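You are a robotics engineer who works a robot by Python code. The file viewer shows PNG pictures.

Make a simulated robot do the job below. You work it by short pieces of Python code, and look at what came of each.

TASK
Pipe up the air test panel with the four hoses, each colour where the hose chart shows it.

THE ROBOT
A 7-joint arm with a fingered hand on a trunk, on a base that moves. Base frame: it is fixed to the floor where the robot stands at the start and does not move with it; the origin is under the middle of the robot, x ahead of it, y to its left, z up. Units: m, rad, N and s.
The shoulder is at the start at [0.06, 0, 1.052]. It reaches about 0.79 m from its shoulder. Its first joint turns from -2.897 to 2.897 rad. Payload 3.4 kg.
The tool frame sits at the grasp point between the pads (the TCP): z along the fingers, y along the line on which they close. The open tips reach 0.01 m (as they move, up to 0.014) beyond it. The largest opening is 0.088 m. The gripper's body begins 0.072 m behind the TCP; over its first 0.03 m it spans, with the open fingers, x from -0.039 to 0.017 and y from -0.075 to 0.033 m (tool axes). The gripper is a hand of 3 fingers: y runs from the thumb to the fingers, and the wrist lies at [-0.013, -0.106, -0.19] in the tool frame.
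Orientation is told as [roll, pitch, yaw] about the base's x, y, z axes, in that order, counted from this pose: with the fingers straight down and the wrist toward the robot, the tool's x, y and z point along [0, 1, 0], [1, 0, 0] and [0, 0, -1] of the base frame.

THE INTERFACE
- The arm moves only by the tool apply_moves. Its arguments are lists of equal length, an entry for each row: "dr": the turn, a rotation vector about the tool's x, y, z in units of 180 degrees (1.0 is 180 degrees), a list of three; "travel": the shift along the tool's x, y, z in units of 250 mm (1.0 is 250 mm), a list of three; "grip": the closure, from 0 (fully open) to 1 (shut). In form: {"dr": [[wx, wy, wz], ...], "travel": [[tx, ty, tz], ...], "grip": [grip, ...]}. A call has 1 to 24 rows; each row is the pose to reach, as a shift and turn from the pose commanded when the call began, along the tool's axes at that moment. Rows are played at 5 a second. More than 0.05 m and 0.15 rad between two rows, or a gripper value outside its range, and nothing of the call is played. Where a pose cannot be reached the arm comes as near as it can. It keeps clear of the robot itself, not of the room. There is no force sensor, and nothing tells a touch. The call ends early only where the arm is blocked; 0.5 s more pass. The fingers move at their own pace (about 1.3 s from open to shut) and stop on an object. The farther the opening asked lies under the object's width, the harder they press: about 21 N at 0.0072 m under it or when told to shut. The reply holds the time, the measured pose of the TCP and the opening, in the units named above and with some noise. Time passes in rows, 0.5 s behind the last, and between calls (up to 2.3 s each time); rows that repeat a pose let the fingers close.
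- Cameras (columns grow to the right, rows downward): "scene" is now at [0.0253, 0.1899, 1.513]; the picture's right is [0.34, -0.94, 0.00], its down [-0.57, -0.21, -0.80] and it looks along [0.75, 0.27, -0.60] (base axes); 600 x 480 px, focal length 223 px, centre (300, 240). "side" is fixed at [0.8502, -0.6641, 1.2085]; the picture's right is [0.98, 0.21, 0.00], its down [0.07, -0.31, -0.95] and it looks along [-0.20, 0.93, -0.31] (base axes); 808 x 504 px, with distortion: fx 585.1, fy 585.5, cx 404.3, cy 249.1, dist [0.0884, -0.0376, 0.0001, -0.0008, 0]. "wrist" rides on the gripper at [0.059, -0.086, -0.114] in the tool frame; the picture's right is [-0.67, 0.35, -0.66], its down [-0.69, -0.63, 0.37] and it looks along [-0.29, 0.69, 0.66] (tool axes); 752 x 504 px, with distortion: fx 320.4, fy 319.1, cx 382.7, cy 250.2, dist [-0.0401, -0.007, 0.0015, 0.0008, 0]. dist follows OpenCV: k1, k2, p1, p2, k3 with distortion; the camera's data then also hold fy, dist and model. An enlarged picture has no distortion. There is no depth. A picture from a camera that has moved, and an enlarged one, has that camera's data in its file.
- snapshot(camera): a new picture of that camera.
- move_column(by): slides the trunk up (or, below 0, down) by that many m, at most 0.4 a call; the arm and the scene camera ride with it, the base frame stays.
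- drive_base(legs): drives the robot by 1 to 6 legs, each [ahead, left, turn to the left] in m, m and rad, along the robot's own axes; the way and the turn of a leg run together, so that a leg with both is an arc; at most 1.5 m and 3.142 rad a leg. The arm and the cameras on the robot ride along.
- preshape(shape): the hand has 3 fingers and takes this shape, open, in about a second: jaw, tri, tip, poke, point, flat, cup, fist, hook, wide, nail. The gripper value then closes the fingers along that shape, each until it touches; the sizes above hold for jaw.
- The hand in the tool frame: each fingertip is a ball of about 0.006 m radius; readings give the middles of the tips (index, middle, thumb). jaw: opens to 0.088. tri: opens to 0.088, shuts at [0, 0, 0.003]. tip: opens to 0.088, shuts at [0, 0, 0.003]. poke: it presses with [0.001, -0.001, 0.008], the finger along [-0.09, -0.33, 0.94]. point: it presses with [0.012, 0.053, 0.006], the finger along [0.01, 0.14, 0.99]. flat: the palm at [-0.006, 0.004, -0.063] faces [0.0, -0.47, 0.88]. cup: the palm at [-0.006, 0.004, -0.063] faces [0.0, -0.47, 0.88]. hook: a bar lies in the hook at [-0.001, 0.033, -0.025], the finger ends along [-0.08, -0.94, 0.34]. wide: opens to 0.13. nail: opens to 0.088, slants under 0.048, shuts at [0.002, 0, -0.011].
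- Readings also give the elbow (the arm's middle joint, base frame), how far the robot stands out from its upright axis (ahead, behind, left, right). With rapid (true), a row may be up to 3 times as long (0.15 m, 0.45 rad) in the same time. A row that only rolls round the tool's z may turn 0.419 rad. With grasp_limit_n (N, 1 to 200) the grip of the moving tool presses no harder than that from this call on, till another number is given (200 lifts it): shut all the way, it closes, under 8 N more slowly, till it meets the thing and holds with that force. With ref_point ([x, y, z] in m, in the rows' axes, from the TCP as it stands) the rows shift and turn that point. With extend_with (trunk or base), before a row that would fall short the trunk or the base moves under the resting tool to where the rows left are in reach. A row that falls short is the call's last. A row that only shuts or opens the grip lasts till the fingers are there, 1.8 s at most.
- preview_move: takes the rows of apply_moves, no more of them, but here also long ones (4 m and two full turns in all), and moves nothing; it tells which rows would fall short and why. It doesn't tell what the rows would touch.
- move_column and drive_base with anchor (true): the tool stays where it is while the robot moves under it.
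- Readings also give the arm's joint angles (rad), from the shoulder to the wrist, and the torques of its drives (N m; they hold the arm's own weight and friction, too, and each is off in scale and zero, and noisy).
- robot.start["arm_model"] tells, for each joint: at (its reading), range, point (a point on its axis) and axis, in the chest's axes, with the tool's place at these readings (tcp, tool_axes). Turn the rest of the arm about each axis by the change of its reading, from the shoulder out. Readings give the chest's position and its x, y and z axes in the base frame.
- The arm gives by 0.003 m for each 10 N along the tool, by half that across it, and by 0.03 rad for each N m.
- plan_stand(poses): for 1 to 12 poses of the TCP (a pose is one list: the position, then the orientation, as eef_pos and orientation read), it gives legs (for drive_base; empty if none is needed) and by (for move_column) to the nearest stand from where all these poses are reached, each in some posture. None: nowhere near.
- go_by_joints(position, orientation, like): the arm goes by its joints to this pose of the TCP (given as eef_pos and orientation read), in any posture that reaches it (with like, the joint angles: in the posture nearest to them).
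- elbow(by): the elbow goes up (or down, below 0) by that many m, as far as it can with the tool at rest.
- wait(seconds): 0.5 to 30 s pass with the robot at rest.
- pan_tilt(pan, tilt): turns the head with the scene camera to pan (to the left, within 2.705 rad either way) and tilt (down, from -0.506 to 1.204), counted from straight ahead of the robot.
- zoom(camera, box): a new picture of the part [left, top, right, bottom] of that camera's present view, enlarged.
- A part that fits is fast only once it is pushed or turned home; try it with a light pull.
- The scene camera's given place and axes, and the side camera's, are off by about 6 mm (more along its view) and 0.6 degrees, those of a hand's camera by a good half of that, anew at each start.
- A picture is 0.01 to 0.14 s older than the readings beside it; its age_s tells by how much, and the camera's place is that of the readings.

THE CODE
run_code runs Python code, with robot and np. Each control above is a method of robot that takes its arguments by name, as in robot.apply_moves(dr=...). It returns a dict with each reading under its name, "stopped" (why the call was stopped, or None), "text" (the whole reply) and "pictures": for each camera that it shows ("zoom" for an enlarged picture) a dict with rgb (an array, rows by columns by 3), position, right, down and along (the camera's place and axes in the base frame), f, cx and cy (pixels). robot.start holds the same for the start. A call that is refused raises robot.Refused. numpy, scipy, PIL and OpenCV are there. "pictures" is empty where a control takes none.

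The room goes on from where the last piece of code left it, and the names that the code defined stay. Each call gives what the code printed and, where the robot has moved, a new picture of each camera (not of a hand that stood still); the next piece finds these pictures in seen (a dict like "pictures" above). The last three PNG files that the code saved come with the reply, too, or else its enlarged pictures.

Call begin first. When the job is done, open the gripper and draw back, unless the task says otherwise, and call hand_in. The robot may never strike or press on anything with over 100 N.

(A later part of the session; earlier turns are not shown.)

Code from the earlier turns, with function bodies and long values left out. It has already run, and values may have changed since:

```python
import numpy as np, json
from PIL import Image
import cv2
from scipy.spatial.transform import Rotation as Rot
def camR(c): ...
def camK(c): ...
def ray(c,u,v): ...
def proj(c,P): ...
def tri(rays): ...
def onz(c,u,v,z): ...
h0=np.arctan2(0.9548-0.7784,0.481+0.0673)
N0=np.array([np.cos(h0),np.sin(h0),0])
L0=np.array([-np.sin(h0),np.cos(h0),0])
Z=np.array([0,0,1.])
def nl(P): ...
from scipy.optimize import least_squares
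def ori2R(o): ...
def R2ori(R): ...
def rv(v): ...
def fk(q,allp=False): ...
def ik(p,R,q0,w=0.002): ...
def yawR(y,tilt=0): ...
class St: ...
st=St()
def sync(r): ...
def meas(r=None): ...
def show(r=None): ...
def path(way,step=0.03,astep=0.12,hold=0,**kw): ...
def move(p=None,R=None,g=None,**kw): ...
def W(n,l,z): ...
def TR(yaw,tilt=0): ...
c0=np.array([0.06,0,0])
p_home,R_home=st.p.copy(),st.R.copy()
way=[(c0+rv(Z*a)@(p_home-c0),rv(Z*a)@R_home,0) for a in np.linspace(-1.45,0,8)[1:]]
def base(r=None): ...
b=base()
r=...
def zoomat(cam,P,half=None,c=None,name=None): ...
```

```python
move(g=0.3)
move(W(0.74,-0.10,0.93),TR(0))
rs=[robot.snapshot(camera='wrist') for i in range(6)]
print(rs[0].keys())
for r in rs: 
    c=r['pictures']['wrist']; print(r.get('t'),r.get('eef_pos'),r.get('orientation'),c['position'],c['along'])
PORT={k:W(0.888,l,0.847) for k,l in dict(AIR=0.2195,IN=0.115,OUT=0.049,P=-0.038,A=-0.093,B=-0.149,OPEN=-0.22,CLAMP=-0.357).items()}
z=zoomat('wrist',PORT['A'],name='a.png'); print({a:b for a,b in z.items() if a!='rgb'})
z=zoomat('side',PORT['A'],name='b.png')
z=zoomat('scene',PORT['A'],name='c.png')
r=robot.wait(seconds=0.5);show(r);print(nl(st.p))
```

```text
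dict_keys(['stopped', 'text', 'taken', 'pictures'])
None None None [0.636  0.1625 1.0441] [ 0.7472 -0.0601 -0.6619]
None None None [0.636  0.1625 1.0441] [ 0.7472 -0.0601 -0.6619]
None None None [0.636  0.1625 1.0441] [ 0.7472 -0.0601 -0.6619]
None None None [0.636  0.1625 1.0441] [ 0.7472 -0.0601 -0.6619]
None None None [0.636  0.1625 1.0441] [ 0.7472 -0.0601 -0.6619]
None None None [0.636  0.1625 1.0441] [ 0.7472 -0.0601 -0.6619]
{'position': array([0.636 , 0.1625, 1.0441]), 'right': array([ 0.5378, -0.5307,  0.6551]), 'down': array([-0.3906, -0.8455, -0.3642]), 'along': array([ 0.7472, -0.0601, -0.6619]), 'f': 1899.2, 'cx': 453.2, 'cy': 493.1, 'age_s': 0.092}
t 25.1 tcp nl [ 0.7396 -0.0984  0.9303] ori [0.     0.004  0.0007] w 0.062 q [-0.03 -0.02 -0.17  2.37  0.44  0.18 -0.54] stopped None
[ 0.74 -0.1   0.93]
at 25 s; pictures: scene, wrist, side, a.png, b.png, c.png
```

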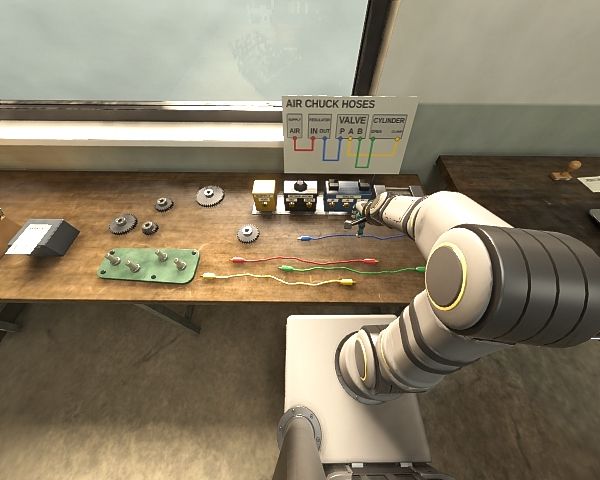

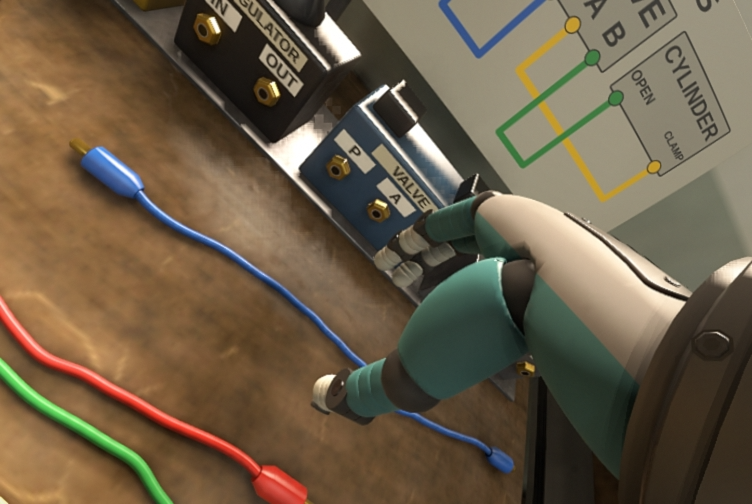

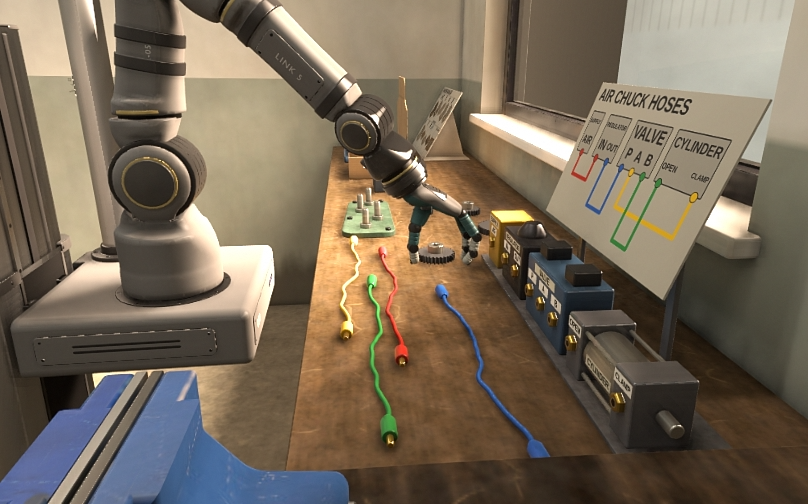

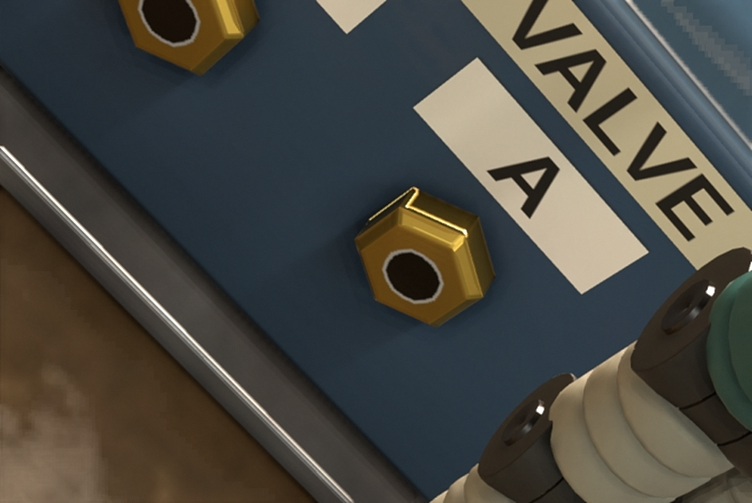

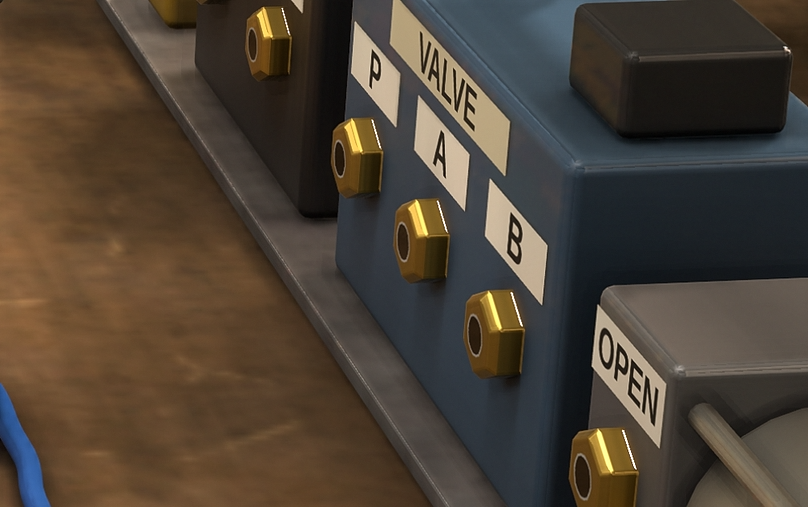

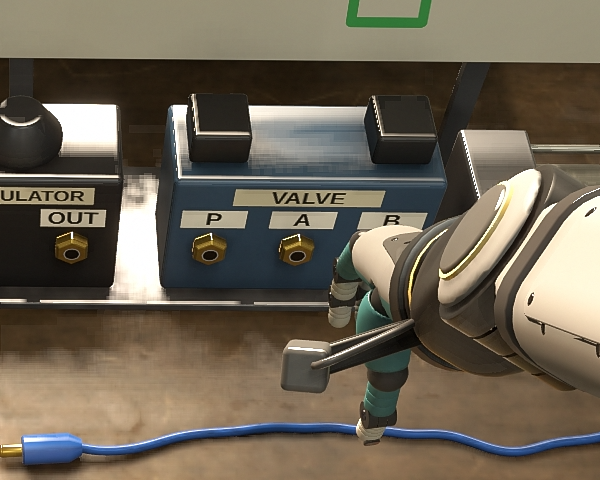

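```python
from scipy import ndimage as ndi
def hole(z,P,rad=0.004,search=0.016):
    """dark disc with pale ring inside brass near predicted P"""
    im=z['rgb'].astype(float); uv=proj(z,P)[0]; d=(P-z['position'])@z['along']; rp=rad*z['f']/d; sp=search*z['f']/d
    g=cv2.GaussianBlur(im,(0,0),0.8); lum=g.mean(2)
    brass=(g[...,0]>1.8*g[...,2])&(g[...,0]>45)&(g[...,1]>0.55*g[...,0])
    view=abs(ray(z,*uv)[1]@N0); A=np.pi*rp*rp*view
    best=None
    for th in (25,32,40,50,60,72):
        lab,n=ndi.label(lum<th)
        if n==0: continue
        ar=ndi.sum(lab>0,lab,range(1,n+1))
        for i in np.where((ar>0.55*A)&(ar<1.5*A))[0]+1:
            m=ndi.binary_fill_holes(lab==i); ys,xs=np.nonzero(m); c=np.array([xs.mean(),ys.mean()])
            if np.linalg.norm(c-uv)>sp or xs.min()<3 or ys.min()<3 or xs.max()>m.shape[1]-4 or ys.max()>m.shape[0]-4: continue
            C=np.cov(xs,ys); ev=np.sqrt(np.linalg.eigvalsh(C))*2; fill=m.sum()/(np.pi*ev[0]*ev[1])
            if fill<0.97: continue
            ring=ndi.binary_dilation(m,iterations=int(max(3,0.6*rp*view)))&~ndi.binary_dilation(m,iterations=int(max(2,0.3*rp*view)))
            bf=brass[ring].mean()
            if bf<0.5: continue
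            best=(c+0.5,ev*d/z['f'],bf,th)
    return best
OBS=[]
def lookports(cam,names=None,tag=''):
    c=robot.snapshot(camera=cam)['pictures'][cam]; H,Wd=c['rgb'].shape[:2]; out=[]
    for k,P in PORT.items():
        if names and k not in names: continue
        if (P-c['position'])@c['along']<0.05: continue
        u,v=proj(c,P)[0]
        q=(P-c['position'])@camR(c)
        if not(25<u<Wd-25 and 25<v<H-25) or abs(q[0]/q[2])>1.3: continue
        z=zoomat(cam,P,c=c); b=hole(z,P)
        if b is None: out.append(k+':-'); continue
        OBS.append(dict(cam=cam,k=k,z={a:x for a,x in z.items() if a!='rgb'},uv=b[0],tag=tag,cmd=(st.p.copy(),st.R.copy())))
        out.append('%s:%s r=%.1f'%(k,(b[0]-proj(z,P)[0]).round(0),b[1][1]*1e3))
    print(cam,tag,out)
for i in range(4):
    r=robot.wait(seconds=0.5); c=robot.snapshot(camera='wrist')['pictures']['wrist']; print(r['eef_pos'],r['orientation'],c['position'],c['along'])
lookports('wrist',tag='v0')
lookports('side',tag='s')
for i,(n,l,z_,yaw) in enumerate([(0.76,-0.25,0.92,0),(0.76,-0.32,0.92,0.5),(0.78,-0.20,0.90,1.0),(0.78,-0.12,0.90,1.57)]):
    move(W(n,l,z_),TR(yaw)); robot.wait(seconds=0.5); show(); lookports('wrist',tag='v%d'%(i+1))
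```

```text
[0.7339, 0.1331, 0.9297] [0.001, 0.004, 0.312] [0.6354 0.1634 1.0454] [ 0.7479 -0.0588 -0.6612]
[0.7339, 0.1331, 0.9297] [0.001, 0.004, 0.312] [0.6354 0.1635 1.0454] [ 0.7479 -0.0588 -0.6611]
[0.7339, 0.1331, 0.9297] [0.001, 0.004, 0.312] [0.6354 0.1635 1.0454] [ 0.748  -0.0588 -0.6611]
[0.7339, 0.1331, 0.9297] [0.001, 0.004, 0.312] [0.6354 0.1634 1.0454] [ 0.748  -0.0589 -0.6611]
wrist v0 ['IN:-', 'OUT:[40.  7.] r=5.3', 'P:[42. 13.] r=4.8', 'A:[42. 16.] r=4.6', 'B:-', 'OPEN:-', 'CLAMP:[42. 30.] r=5.0']
side s ['AIR:-', 'IN:[ -1. -11.] r=4.3', 'OUT:[ -2. -12.] r=4.4', 'P:[ -3. -11.] r=4.5', 'A:[ -3. -11.] r=4.5', 'B:[ -5. -12.] r=4.5', 'OPEN:[-5. -9.] r=4.6', 'CLAMP:[-9. -9.] r=4.8']
t 29.7 tcp nl [ 0.7597 -0.249   0.9188] ori [0.001  0.004  0.0007] w 0.062 q [ 0.27  0.26 -0.33  2.08  1.06  0.47 -1.45] stopped None
wrist v1 ['A:[31. 20.] r=5.4', 'B:[28. 19.] r=5.0', 'OPEN:[36. 30.] r=4.7', 'CLAMP:-']
t 31.8 tcp nl [ 0.7596 -0.3193  0.9197] ori [0.001  0.003  0.4987] w 0.062 q [ 0.52  0.55 -0.32  1.65  0.97  1.01 -1.84] stopped None
wrist v2 ['P:[29. 15.] r=5.2', 'A:[30. 19.] r=5.1', 'B:[29. 19.] r=5.0', 'OPEN:[34. 33.] r=4.8', 'CLAMP:-']
t 33.8 tcp nl [ 0.7805 -0.2004  0.8996] ori [-0.003   0.005   0.9957] w 0.062 q [ 0.4   0.56 -0.17  1.68  0.87  1.07 -2.04] stopped None
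wrist v3 ['AIR:[22. 20.] r=5.1', 'IN:[21. 18.] r=5.0', 'OUT:[22. 23.] r=4.9', 'P:[23. 33.] r=4.8', 'A:-', 'B:[23. 47.] r=4.5', 'OPEN:-']
t 35.9 tcp nl [ 0.781  -0.1185  0.8998] ori [-0.003   0.001   1.5707] w 0.062 q [ 0.3   0.64 -0.06  1.56  0.67  1.27 -2.22] stopped None
wrist v4 ['AIR:-', 'IN:-', 'OUT:-', 'P:-', 'A:[30. 95.] r=4.7', 'B:-']
at 36 s; pictures: scene, wrist, side, 102_zoom.png, 103_zoom.png, 104_zoom.png
```

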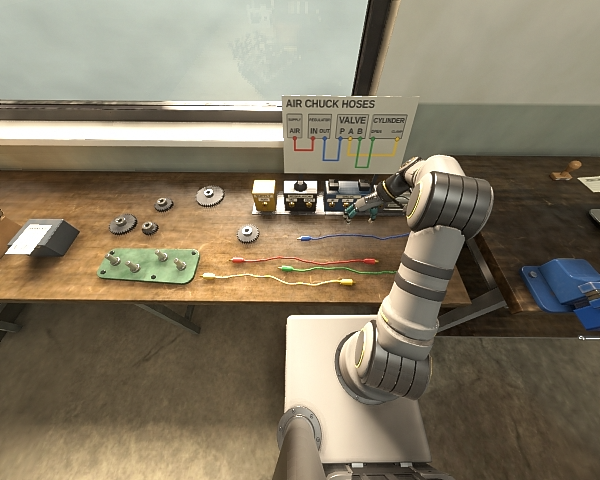

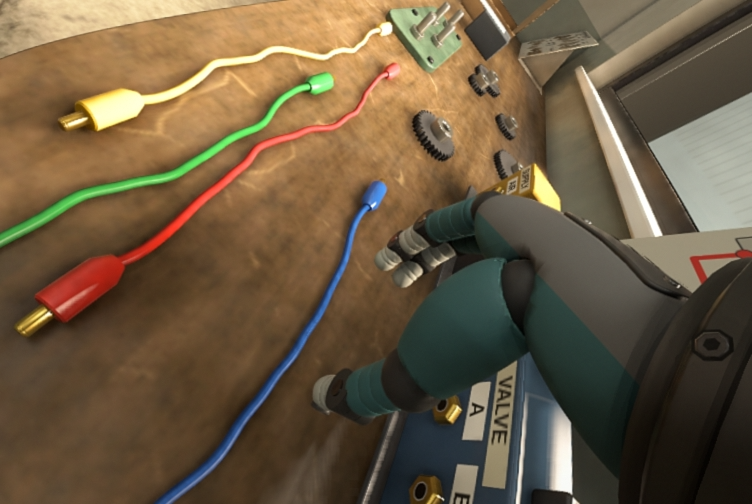

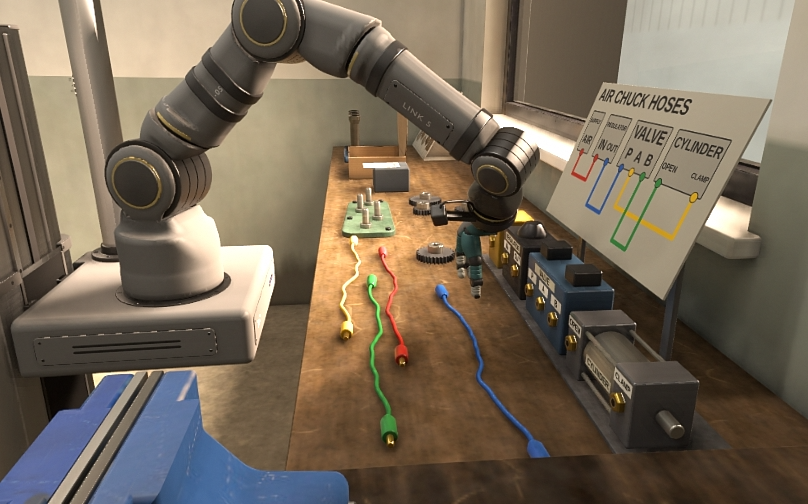

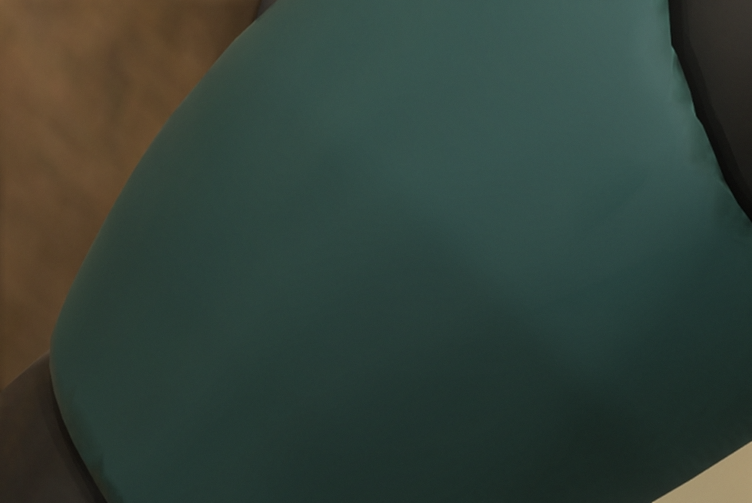

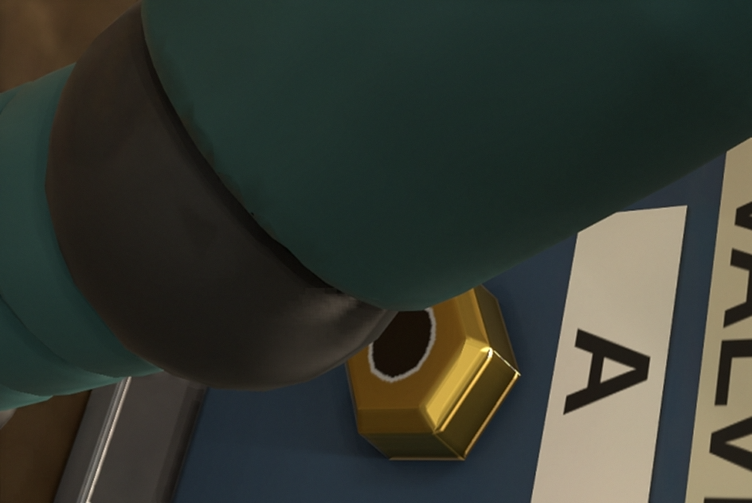

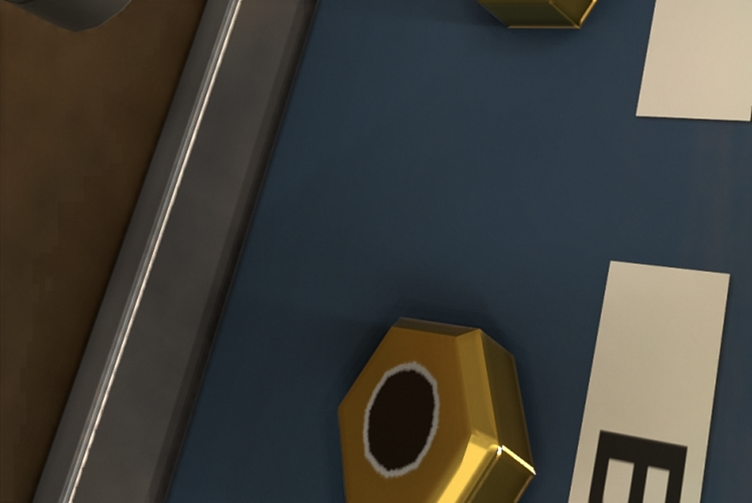

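```python
OBS=[o for o in OBS if o['tag']!='v4']
for i,(n,l,z_,yaw) in enumerate([(0.78,-0.02,0.90,0.6),(0.78,0.06,0.92,0.0),(0.80,0.0,0.90,-0.6),(0.80,-0.08,0.90,-1.1),(0.83,-0.12,0.90,-1.57)]):
    move(W(n,l,z_),TR(yaw)); robot.wait(seconds=0.5); show(); lookports('wrist',tag='w%d'%(i+1))
```

```text
t 38.7 tcp nl [ 0.778  -0.0186  0.9   ] ori [0.     0.003  0.5997] w 0.062 q [ 0.01  0.26 -0.04  2.13  1.08  0.42 -1.57] stopped None
wrist w1 ['AIR:[46. 33.] r=5.1', 'IN:[43. 29.] r=4.7', 'OUT:[44. 36.] r=4.6', 'P:-', 'A:-', 'B:[45. 58.] r=5.4']
t 41.3 tcp nl [0.7784 0.0616 0.9188] ori [-0.001   0.004   0.0017] w 0.062 q [-1.3   0.36 -1.01  2.13  0.28  0.22  0.17] stopped None
wrist w2 ['AIR:[66. 26.] r=5.3', 'IN:[51. 17.] r=4.8', 'OUT:-', 'P:-', 'A:-', 'B:[43. 28.] r=5.0', 'OPEN:[44. 34.] r=5.1', 'CLAMP:-']
t 43.4 tcp nl [0.7994 0.001  0.8992] ori [-0.001   0.001  -0.6013] w 0.062 q [-1.36  0.77 -1.23  2.    0.44  0.45  0.65] stopped None
wrist w3 ['IN:-', 'OUT:[46. -7.] r=5.0', 'P:[39. -1.] r=4.5', 'A:-', 'B:-', 'OPEN:-', 'CLAMP:-']
t 45.5 tcp nl [ 0.8012 -0.079   0.8987] ori [ 0.003   0.001  -1.1013] w 0.062 q [-1.22  0.97 -1.32  1.9   0.49  0.71  0.96] stopped None
wrist w4 ['P:[ 21. -32.] r=5.1', 'A:[ 24. -24.] r=4.7', 'B:[ 20. -18.] r=4.6', 'OPEN:[ 26. -13.] r=4.5', 'CLAMP:-']
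t 47.3 tcp nl [ 0.8285 -0.119   0.899 ] ori [ 0.004  -0.002  -1.5723] w 0.062 q [-0.94  1.18 -1.31  1.53  0.52  1.1   1.31] stopped None
code11:17: RuntimeWarning: divide by zero encountered in scalar divide
  C=np.cov(xs,ys); ev=np.sqrt(np.linalg.eigvalsh(C))*2; fill=m.sum()/(np.pi*ev[0]*ev[1])
wrist w5 ['P:[-48.   7.] r=0.4', 'A:[-13.  -6.] r=0.7', 'B:[-53. -70.] r=0.4', 'OPEN:-', 'CLAMP:-']
at 48 s; pictures: scene, wrist, side, 149_zoom.png, 150_zoom.png, 151_zoom.png
```

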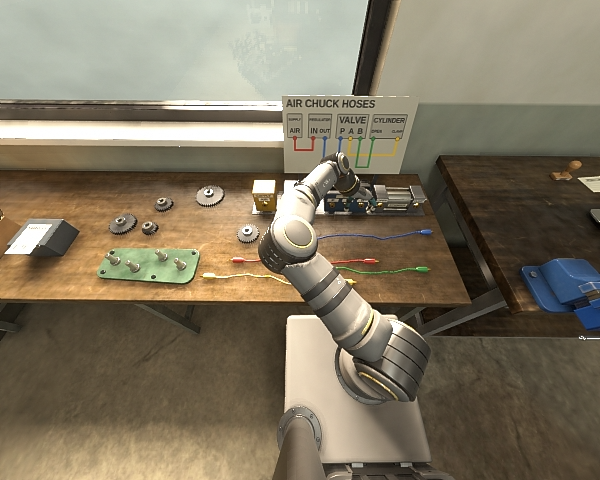

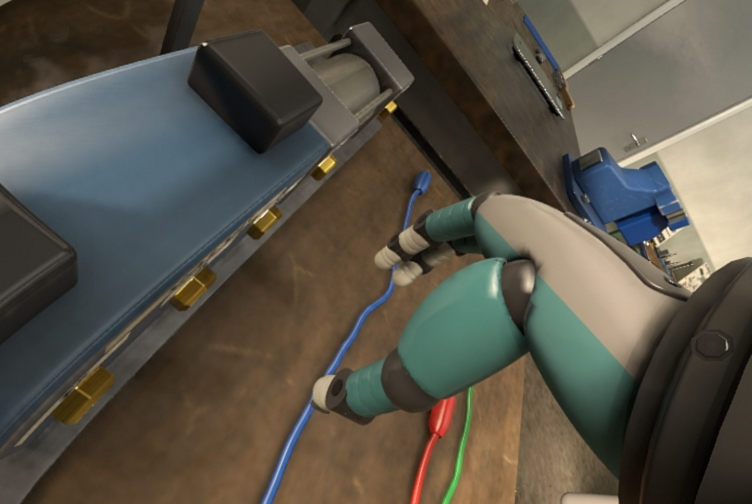

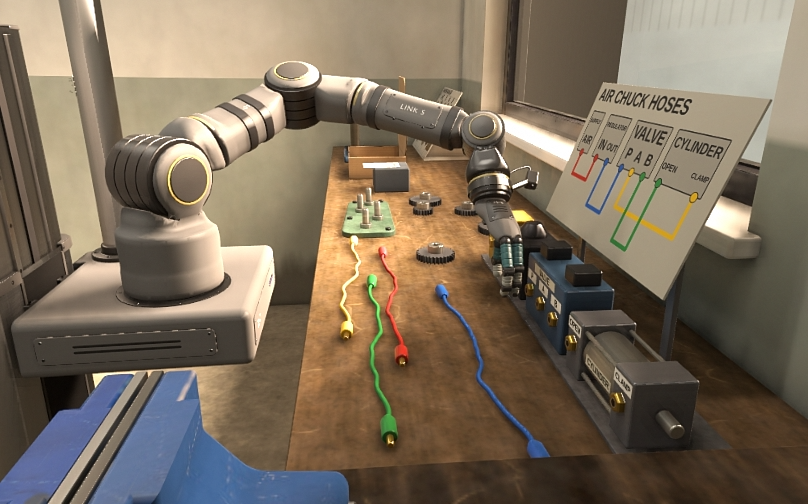

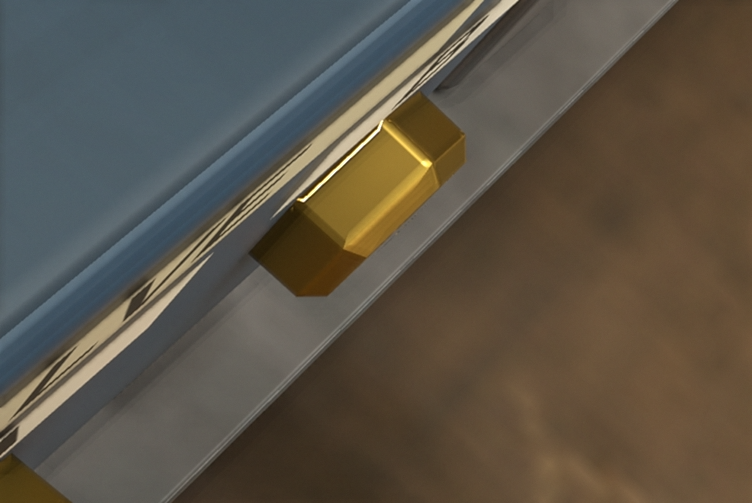

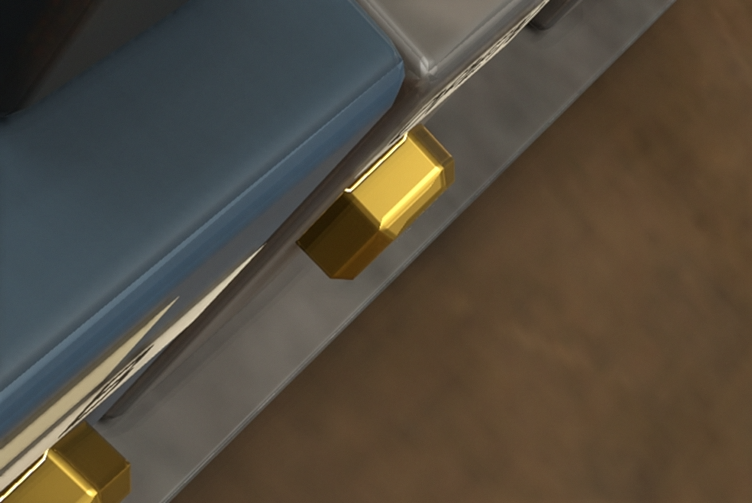

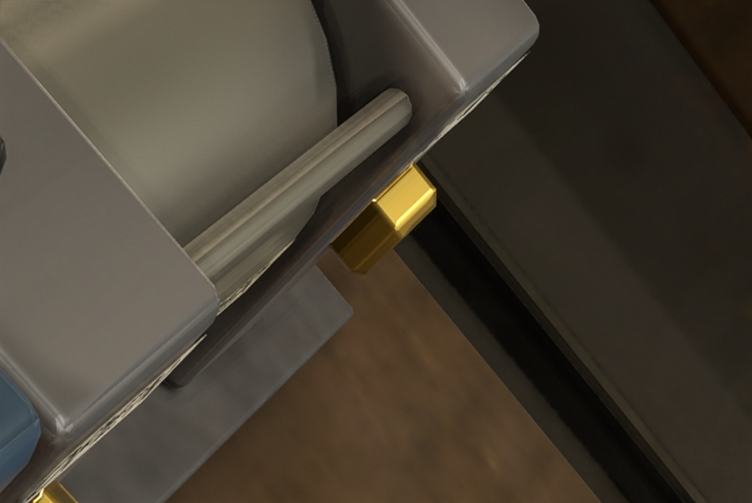

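```python
OBS=[o for o in OBS if o['tag']!='w5']
path([(W(0.78,-0.15,0.93),TR(-0.8),None),(W(0.74,-0.36,0.93),TR(0),None)]); robot.wait(seconds=0.5); show()
lookports('wrist',tag='x1'); lookports('scene',tag='sc1')
names=list(PORT)
def corr(c,x):
    """x: 3 shift, 3 rot in the camera's own axes"""
    c=dict(c);R=camR(c);c['position']=np.array(c['position'])+R@x[:3];R=R@rv(x[3:6])
    u_,s_,v_=np.linalg.svd(R);R=u_@v_
    c['right'],c['down'],c['along']=R.T;return c
def pin(c,P):
    q=(P-c['position'])@camR(c);return np.array([c['cx']+c['f']*q[0]/q[2],c['cy']+c['f']*q[1]/q[2]])
def BA(obs,verbose=True):
    tags=sorted({o['tag'] for o in obs if o['cam']!='side'})
    def unpack(x):
        C=dict(wrist=x[0:6],side=x[6:12],scene=x[12:18]);n0,dn,z0=x[18:21];ls=x[21:29]
        P={k:W(n0+dn*l,l,z0) for k,l in zip(names,ls)}
        return C,P,{t:x[29+6*i:35+6*i] for i,t in enumerate(tags)}
    def f(x,raw=False):
        C,P,V=unpack(x);res=[]
        for o in obs:
            c=corr(o['z'],C[o['cam']]+(V[o['tag']] if o['cam']!='side' else 0))
            res.append((pin(c,P[o['k']])-o['uv'])/(1.0 if o['cam']=='wrist' else 0.5))
        if raw: return res
        pr=[C['wrist']/np.r_[[.003]*3,[.005]*3],C['side']/np.r_[[.007]*3,[.01]*3],C['scene']/np.r_[[.007]*3,[.01]*3]]+[v/np.r_[[.0006]*3,[.002]*3] for v in V.values()]
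        return np.concatenate(res+pr)
    x0=np.r_[np.zeros(18),0.888,0,0.847,[PORT[k]@L0 for k in names],np.zeros(6*len(tags))]
    s=least_squares(f,x0,loss='soft_l1',f_scale=2,x_scale=0.001)
    C,P,V=unpack(s.x); sd=np.sqrt(np.diag(np.linalg.inv(s.jac.T@s.jac)))
    if verbose:
        print(C);print('line',s.x[18:21],sd[18:22]);print('wrist sd',sd[:6])
        for k in names: print(k,nl(P[k]))
        for t,v in V.items(): print(t,(v*1e3).round(1))
        print([(o['tag'],o['k'],r.round(1).tolist()) for o,r in zip(obs,f(s.x,True)) if np.abs(r).max()>1.5], 'rms',np.sqrt(np.mean(np.square(f(s.x,True)))))
    return C,P,V,s.x
CAL,PORT2,V,xs=BA(OBS)
```

```text
t 52.0 tcp nl [ 0.74   -0.3608  0.9302] ori [-0.002   0.002  -0.0003] w 0.062 q [ 0.54  0.42 -0.35  1.81  1.01  0.72 -1.54] stopped None
wrist x1 ['B:-', 'OPEN:[32. 23.] r=5.3', 'CLAMP:[30. 29.] r=4.7']
scene sc1 ['AIR:[ 0. 15.] r=4.3', 'IN:[-3. 15.] r=4.5', 'OUT:[-3. 15.] r=4.5', 'P:[-2. 16.] r=4.5', 'A:[-2. 16.] r=4.5', 'B:[-4. 16.] r=4.4', 'OPEN:[-2. 17.] r=4.6', 'CLAMP:[-3. 18.] r=4.7']
{'wrist': array([ 0.0011, -0.0027,  0.0036, -0.0013, -0.003 ,  0.0006]), 'side': array([ 0.0004, -0.0001, -0.0012, -0.0021,  0.0048,  0.0009]), 'scene': array([ 0.0002, -0.0058,  0.0012,  0.0099,  0.0069,  0.0045])}
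line [0.8914 0.009  0.8498] [0.0005 0.0024 0.003  0.0009]
wrist sd [0.002  0.0012 0.002  0.0017 0.0018 0.0018]
AIR [0.8933 0.2124 0.8498]
IN [0.8924 0.11   0.8498]
OUT [0.8918 0.0438 0.8498]
P [ 0.891  -0.0433  0.8498]
A [ 0.8905 -0.0985  0.8498]
B [ 0.89   -0.1537  0.8498]
OPEN [ 0.8894 -0.2259  0.8498]
CLAMP [ 0.8881 -0.3624  0.8498]
sc1 [ 0.  -0.   0.   0.4  0.3  0.2]
v0 [-0.2  0.3  0.9 -0.6 -1.7  0.2]
v1 [ 0.3 -0.2  0.1  0.3  0.7  0.9]
v2 [-0.4 -0.   0.1 -0.2 -1.1  0.1]
v3 [ 0.5 -0.1 -0.1 -0.3  1.7  0.1]
w1 [-0.1  0.2 -0.5  0.1 -0.7 -0.5]
w2 [-0.5 -0.3  0.2  0.6 -0.9 -0.5]
w3 [ 0.  -0.1 -0.4  0.4  0.3 -0.1]
w4 [ 0.4  0.1  0.1 -0.9  0.6  0.5]
x1 [ 0.1 -0.1 -0.1  0.4  0.5 -0.5]
[] rms 0.2293700972651779
at 53 s; pictures: scene, wrist, side, 165_zoom.png, 166_zoom.png, 167_zoom.png
```

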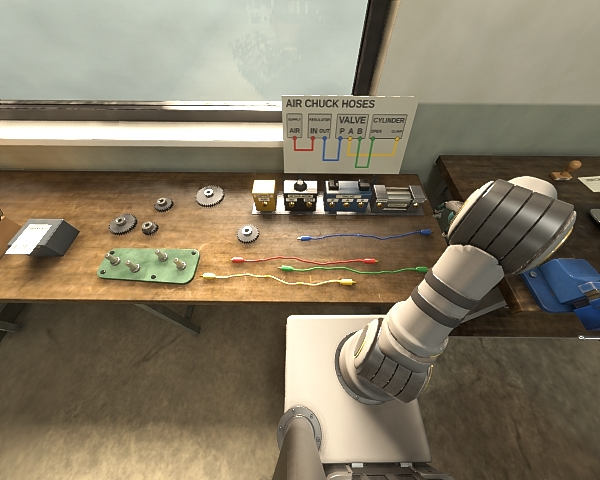

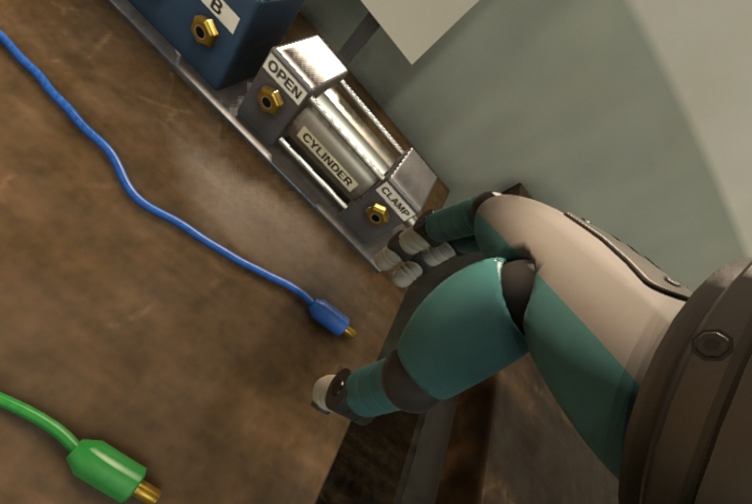

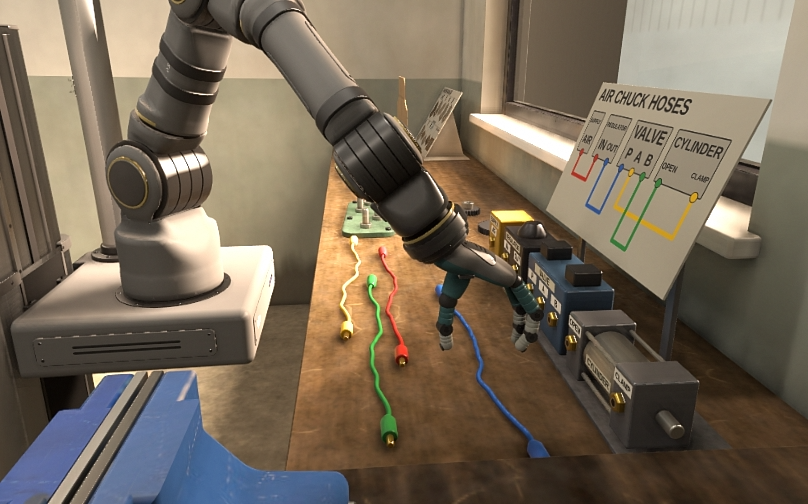

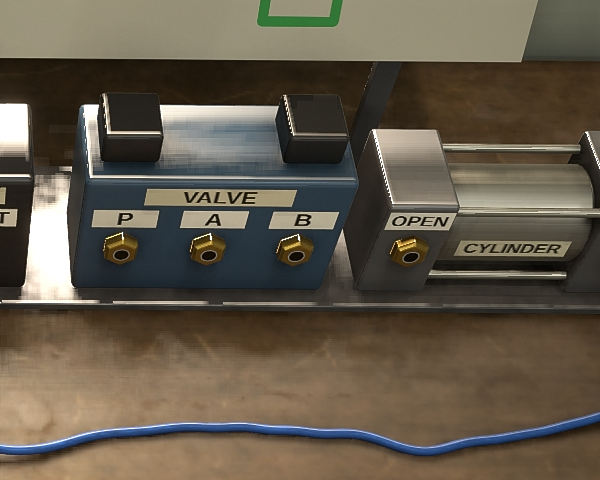

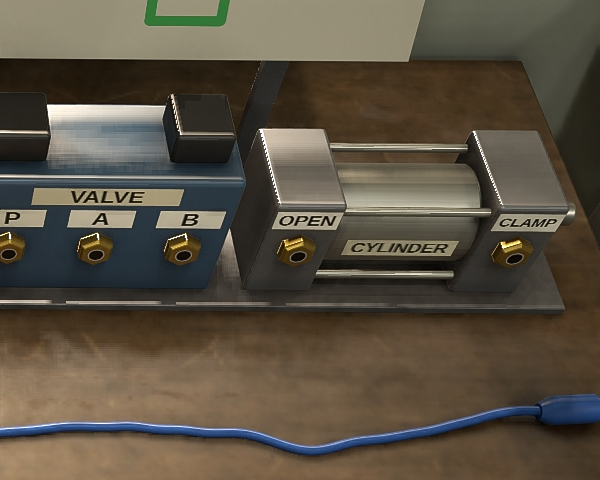

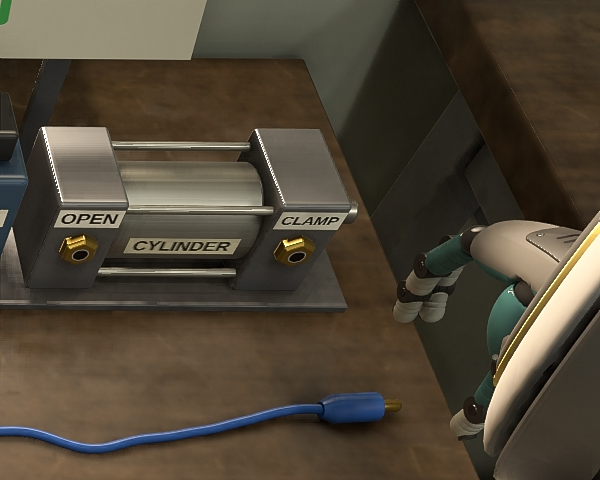

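```python
PORT=PORT2
def C_(c,cam): return corr(c,CAL[cam])
for i,(n,l,z_,R) in enumerate([(0.76,-0.22,0.95,TR(0.2,0.45)),(0.76,-0.26,0.93,TR(0.2,-0.45)),(0.80,-0.24,0.93,TR(0.3)@rv(np.array([0.45,0,0])))]):
    move(W(n,l,z_),R); robot.wait(seconds=0.5); show(); lookports('wrist',tag='t%d'%(i+1))
CAL,PORT,V,xs=BA(OBS)
move(W(0.70,-0.36,0.92),TR(0)); robot.wait(seconds=0.5)
G=W(0.644,-0.33,0.809)
zs=[zoomat(cam,G,half=h,name=nm) for cam,h,nm in [('wrist',90,'a.png'),('side',None,'b.png'),('scene',None,'c.png')]]
```

```text
t 54.2 tcp nl [ 0.7606 -0.2185  0.9496] ori [ 0.446  -0.002   0.1977] w 0.062 q [ 0.49  0.42 -0.23  1.81  1.03  1.07 -1.34] stopped None
wrist t1 ['AIR:[-15.   0.] r=5.4', 'IN:[-16.   3.] r=5.3', 'OUT:[-15.   4.] r=5.1', 'P:[-13.   8.] r=4.8', 'A:[-11.  10.] r=4.7', 'B:[-9. 12.] r=4.6', 'OPEN:[-5. 16.] r=4.4', 'CLAMP:-']
t 57.9 tcp nl [ 0.7594 -0.2582  0.9294] ori [-0.453   0.002   0.1987] w 0.062 q [ 0.46  0.13  0.02  2.24  1.5   0.08 -2.26] stopped None
wrist t2 ['B:[-9. -2.] r=5.2', 'OPEN:[-5.  6.] r=4.8', 'CLAMP:[-1. 15.] r=4.7']
t 61.0 tcp nl [ 0.8012 -0.2388  0.9288] ori [-0.001   0.448   0.2997] w 0.062 q [-0.02  0.65 -0.59  1.45  0.55  1.04 -1.  ] stopped None
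wrist t3 ['A:[-13.  -1.] r=5.4', 'B:[-8.  4.] r=4.9', 'OPEN:-', 'CLAMP:-']
{'wrist': array([ 0.0012, -0.0026,  0.0038, -0.0011, -0.003 ,  0.0002]), 'side': array([ 0.0001, -0.0007, -0.0014, -0.0027,  0.0049,  0.0007]), 'scene': array([-0.0004, -0.006 ,  0.0022,  0.0098,  0.0077,  0.0043])}
line [0.8912 0.0085 0.8499] [0.0005 0.0022 0.0011 0.0009]
wrist sd [0.0008 0.0006 0.0008 0.0016 0.0015 0.0016]
AIR [0.893  0.2121 0.8499]
IN [0.8921 0.1099 0.8499]
OUT [0.8915 0.0438 0.8499]
P [ 0.8908 -0.0433  0.8499]
A [ 0.8903 -0.0983  0.8499]
B [ 0.8899 -0.1535  0.8499]
OPEN [ 0.8892 -0.2257  0.8499]
CLAMP [ 0.8881 -0.3621  0.8499]
sc1 [-0.  -0.   0.   0.4  0.3  0.2]
t1 [ 0.4  0.  -0.   0.1  1.  -0.5]
t2 [-0.1  0.2  0.4 -0.5 -0.  -0.3]
t3 [ 0.1  0.2  0.  -0.5  0.2  1. ]
v0 [-0.3  0.3  0.7 -0.6 -1.7  0.2]
v1 [ 0.2 -0.3 -0.   0.7  0.3  0.9]
v2 [-0.5 -0.2  0.1  0.1 -1.2  0.1]
v3 [ 0.5 -0.2 -0.  -0.2  1.6  0.1]
w1 [-0.2  0.2 -0.6  0.1 -0.9 -0.5]
w2 [-0.5 -0.3  0.2  0.4 -0.9 -0.6]
w3 [ 0.  -0.  -0.5  0.2  0.3 -0.2]
w4 [ 0.3  0.1  0.  -0.9  0.7  0.4]
x1 [ 0.1 -0.1 -0.3  0.8  0.2 -0.5]
[] rms 0.23299911389977201
at 64 s; pictures: scene, wrist, side, a.png, b.png, c.png
```

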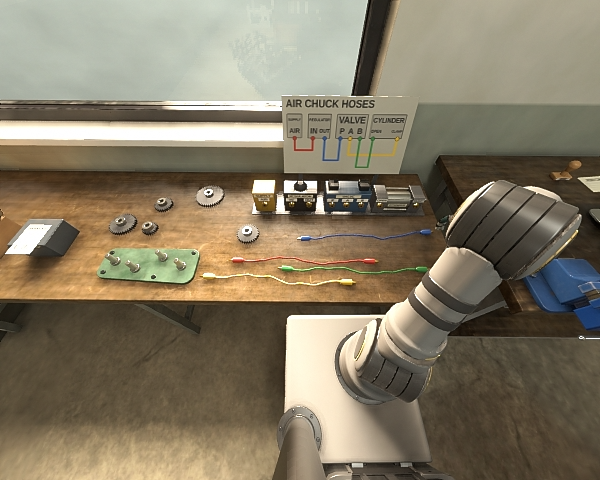

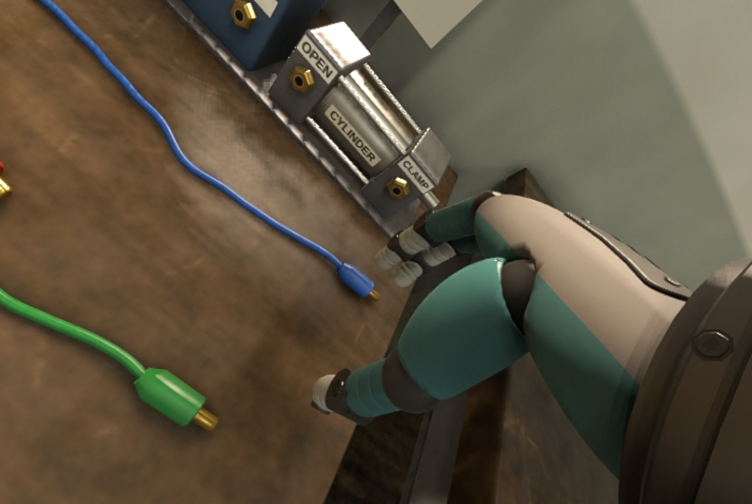

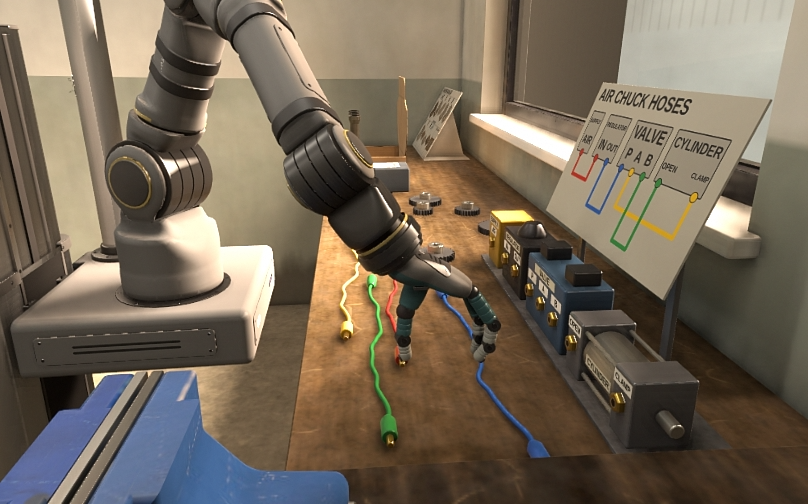

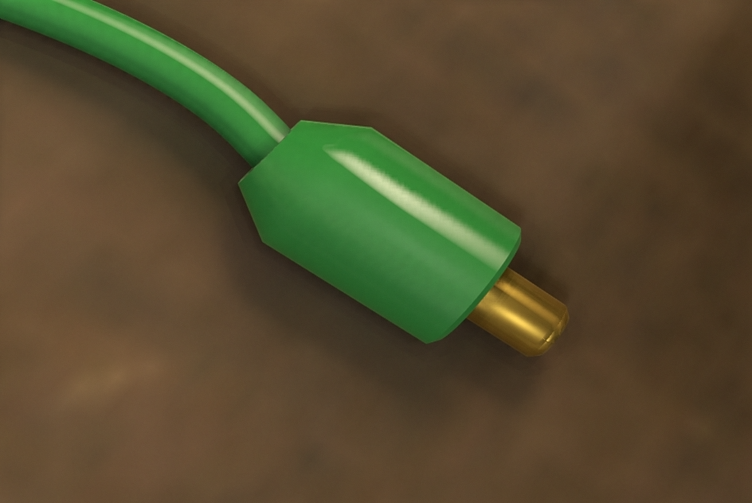

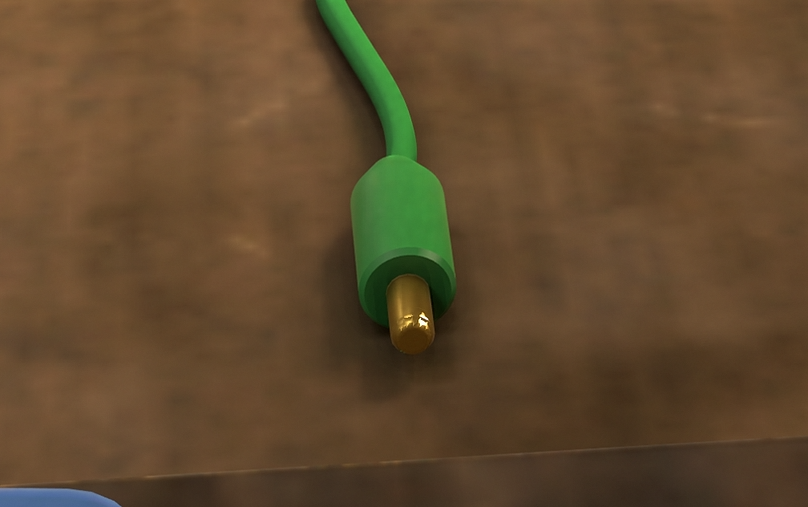

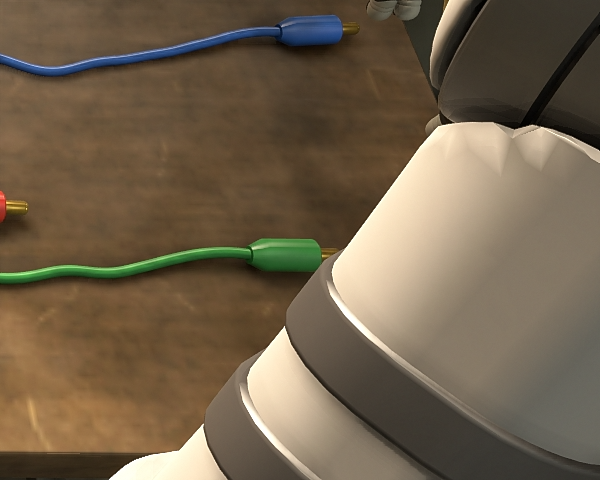

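```python
from scipy.spatial import ConvexHull
DIM=np.array([0.009,0.030,0.038,0.0055,0.004,0.014])  # rb, Lcyl, Lall, rback, rs, Ls
def rings(D,part):
    rb,Lc,La,rk,rs,Ls=D
    return [(-La,rk),(-Lc,rb),(-0.0012,rb),(0,rb-0.0012)] if part==0 else [(0,rs),(Ls-0.002,rs),(Ls-0.0007,rs-0.0006),(Ls,rs-0.0018)]
TH=np.linspace(0,2*np.pi,48,endpoint=False)
def ptsof(F,a,D,part):
    e1=np.cross(Z,a);e1/=np.linalg.norm(e1);e2=np.cross(a,e1);cs=np.outer(np.cos(TH),e1)+np.outer(np.sin(TH),e2)
    return np.concatenate([F+a*s+r*cs for s,r in rings(D,part)])
def pinN(c,P):
    q=(P-c['position'])@camR(c);return np.c_[c['cx']+c['f']*q[:,0]/q[:,2],c['cy']+c['f']*q[:,1]/q[:,2]]
def axis(yaw,pit): return np.cos(pit)*(np.cos(yaw)*N0+np.sin(yaw)*L0)+np.sin(pit)*Z
def angs(a): return np.arctan2(a@L0,a@N0),np.arcsin(a[2]/np.linalg.norm(a))
def cls(rgb,col):
    h,s,v=cv2.split(cv2.cvtColor(cv2.GaussianBlur(rgb,(0,0),0.8).astype(np.float32)/255,cv2.COLOR_RGB2HSV))
    return {'blue':(h>208)&(h<240)&(s>0.4)&(v>0.12),'green':(h>95)&(h<152)&(s>0.35)&(v>0.08),'red':((h<12)|(h>340))&(s>0.5)&(v>0.12),'yellow':(h>38)&(h<62)&(s>0.33)&(v>0.3),'brass':(h>31)&(h<58)&(s>0.5)&(v>0.15)}[col]
def prep(c,col):
    if c.get('col')!=col:
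        c['lab']=cv2.GaussianBlur(cv2.cvtColor(c['rgb'].astype(np.float32)/255,cv2.COLOR_RGB2Lab),(0,0),0.8);c['m']=[cls(c['rgb'],col),cls(c['rgb'],'brass')];c['col']=col
def edges(c,F,a,D,rng_mm):
    out=[];H,Wd=c['rgb'].shape[:2];sc=c['f']/((F-c['position'])@c['along'])*1e-3
    uv=[pinN(c,ptsof(F,a,D,p)) for p in (0,1)];hs=[ConvexHull(u).vertices for u in uv];front=(c['position']-F)@a>0
    R_=max(2.5,rng_mm*sc);ts=np.arange(-R_,R_+.01,0.5)
    for part in (0,1):
        hv=hs[part];P=uv[part][hv];Q=np.roll(P,-1,0);ln=np.linalg.norm(Q-P,axis=1);cum=np.r_[0,np.cumsum(ln)];oth=uv[1-part][hs[1-part]].astype(np.float32)
        for s in np.arange(0,cum[-1],max(2.0,0.8*sc)):
            i=min(np.searchsorted(cum,s,'right')-1,len(hv)-1);w=(s-cum[i])/ln[i];p=P[i]*(1-w)+Q[i]*w;t=(Q[i]-P[i])/ln[i];n=np.array([t[1],-t[0]])
            i0,i1=hv[i],hv[(i+1)%len(hv)]
            if not(R_+4<p[0]<Wd-R_-4 and R_+4<p[1]<H-R_-4): continue
            ins=cv2.pointPolygonTest(oth,(float(p[0]),float(p[1])),True)>-1.5
            if ins and not(part==1 and front): continue
            if part==1 and i0<48 and i1<48: continue
            xy=p-0.5+np.outer(ts,n)
            def samp(img,xy,o=1): return ndi.map_coordinates(img,[xy[:,1],xy[:,0]],order=o,mode='nearest')
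            g=np.sqrt(sum((samp(c['lab'][...,k],xy+0.7*n)-samp(c['lab'][...,k],xy-0.7*n))**2*(0.4 if k==0 else 1) for k in range(3)))
            m=c['m'][part].astype(np.uint8);mi=samp(m,xy-2.5*n,0)>0;mo=samp(m,xy+3*n,0)>0
            scv=g*mi*np.where(mo,0.3,1)*np.exp(-0.5*(ts/R_)**2);j=scv.argmax()
            if scv[j]<1.5 or j==0 or j==len(ts)-1 or g[j]<g[j-1] or g[j]<g[j+1]: continue
            dd=g[j-1]-2*g[j]+g[j+1];tt=ts[j]+(0.25*(g[j-1]-g[j+1])/dd if dd<0 else 0)
            out.append((part,i0,i1,w,n[0],n[1],(p+n*tt)[0],(p+n*tt)[1],sc))
    return np.array(out).reshape(-1,9)
def fitplug(cs,col,F,a,zfix=None,dims=False,sched=(4,3,2,1.2,0.8,0.6),pitch0=None,verbose=True):
    for c in cs: prep(c,col)
    x=np.r_[F,angs(a),DIM if dims else []];x00=x.copy()
    for rg in sched:
        un=lambda x:(x[:3],axis(x[3],x[4]),x[5:] if dims else DIM)
        E=[edges(c,*un(x),rg) for c in cs]
        def f(x,raw=False):
            F,a,D=un(x);res=[];Pp=np.concatenate([ptsof(F,a,D,0),ptsof(F,a,D,1)])
            for c,e in zip(cs,E):
                u=pinN(c,Pp);o=(e[:,0]*192).astype(int);p=u[o+e[:,1].astype(int)]*(1-e[:,3:4])+u[o+e[:,2].astype(int)]*e[:,3:4]
                res.append(((p-e[:,6:8])*e[:,4:6]).sum(1)/e[:,8])
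            if raw: return res
            pr=[(x[:3]-x00[:3])/0.02,(x[3:5]-x00[3:5])/0.5]
            if zfix is not None: pr+=[np.repeat((x[2]-zfix)/0.002,40)]
            if pitch0 is not None: pr+=[np.repeat((x[4]-pitch0)/0.1,40)]
            return np.concatenate(res+pr)
        x=least_squares(f,x,loss='cauchy',f_scale=max(0.2,rg*0.25),x_scale=np.r_[[.001]*3,.03,.03,[.001]*(len(x)-5)]).x
    F,a,D=un(x)
    if verbose: print(col,'face',nl(F),'yaw,pitch deg',np.degrees(x[3:5]).round(1),'n/med',[(len(r),round(float(np.median(np.abs(r))),2) if len(r) else None) for r in f(x,True)], D if dims else '')
    return F,a,D,E
def overlay(cs,F,a,name='o.png',E=None,extra=[],size=440,D=None):
    D=DIM if D is None else D;tiles=[]
    for k,c in enumerate(cs):
        d=(F-c['position'])@c['along'];s=size/(0.10*c['f']/d);cen=pinN(c,(F-a*0.005)[None])[0]
        M=np.array([[s,0,size/2-s*cen[0]+0.5*s-0.5],[0,s,size/2-s*cen[1]+0.5*s-0.5]]);im=cv2.warpAffine(c['rgb'],M,(size,size),flags=cv2.INTER_CUBIC)
        T=lambda u:np.round(((u-cen)*s+size/2-0.5)*16).astype(np.int32)
        for part in (0,1):
            u=pinN(c,ptsof(F,a,D,part));cv2.polylines(im,[T(u[ConvexHull(u).vertices])],True,(255,0,255),1,cv2.LINE_AA,4)
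        if E is not None:
            for p in T(E[k][:,6:8]): cv2.circle(im,tuple(int(v) for v in p),14,(0,255,255),-1,cv2.LINE_AA,4)
        for P in extra:
            p=T(pinN(c,np.array(P)[None]))[0];cv2.circle(im,tuple(int(v) for v in p),40,(255,255,255),1,cv2.LINE_AA,4)
        tiles.append(im)
    Image.fromarray(np.concatenate(tiles,1)).save(name)
cs=[C_(z,cam) for z,cam in zip(zs,['wrist','side','scene'])]
F,e=tri([ray(cs[0],480,290),ray(cs[1],408,288),ray(cs[2],321,255)]);print(nl(F),e)
F,a,D,E=fitplug(cs,'green',F,axis(-1.57,0),dims=True)
overlay(cs,F,a,E=E,D=D)
```

```text
[ 0.6468 -0.3451  0.8109] [0.0014327672588605076, 0.00036301833551704465, 0.0012772599851201736]
green face [ 0.6481 -0.3441  0.8075] yaw,pitch deg [-90.2  -0.6] n/med [(150, 0.03), (11, 0.07), (80, 0.07)] [0.0091 0.0282 0.0361 0.0052 0.004  0.0143]
at 64 s; pictures: o.png
```

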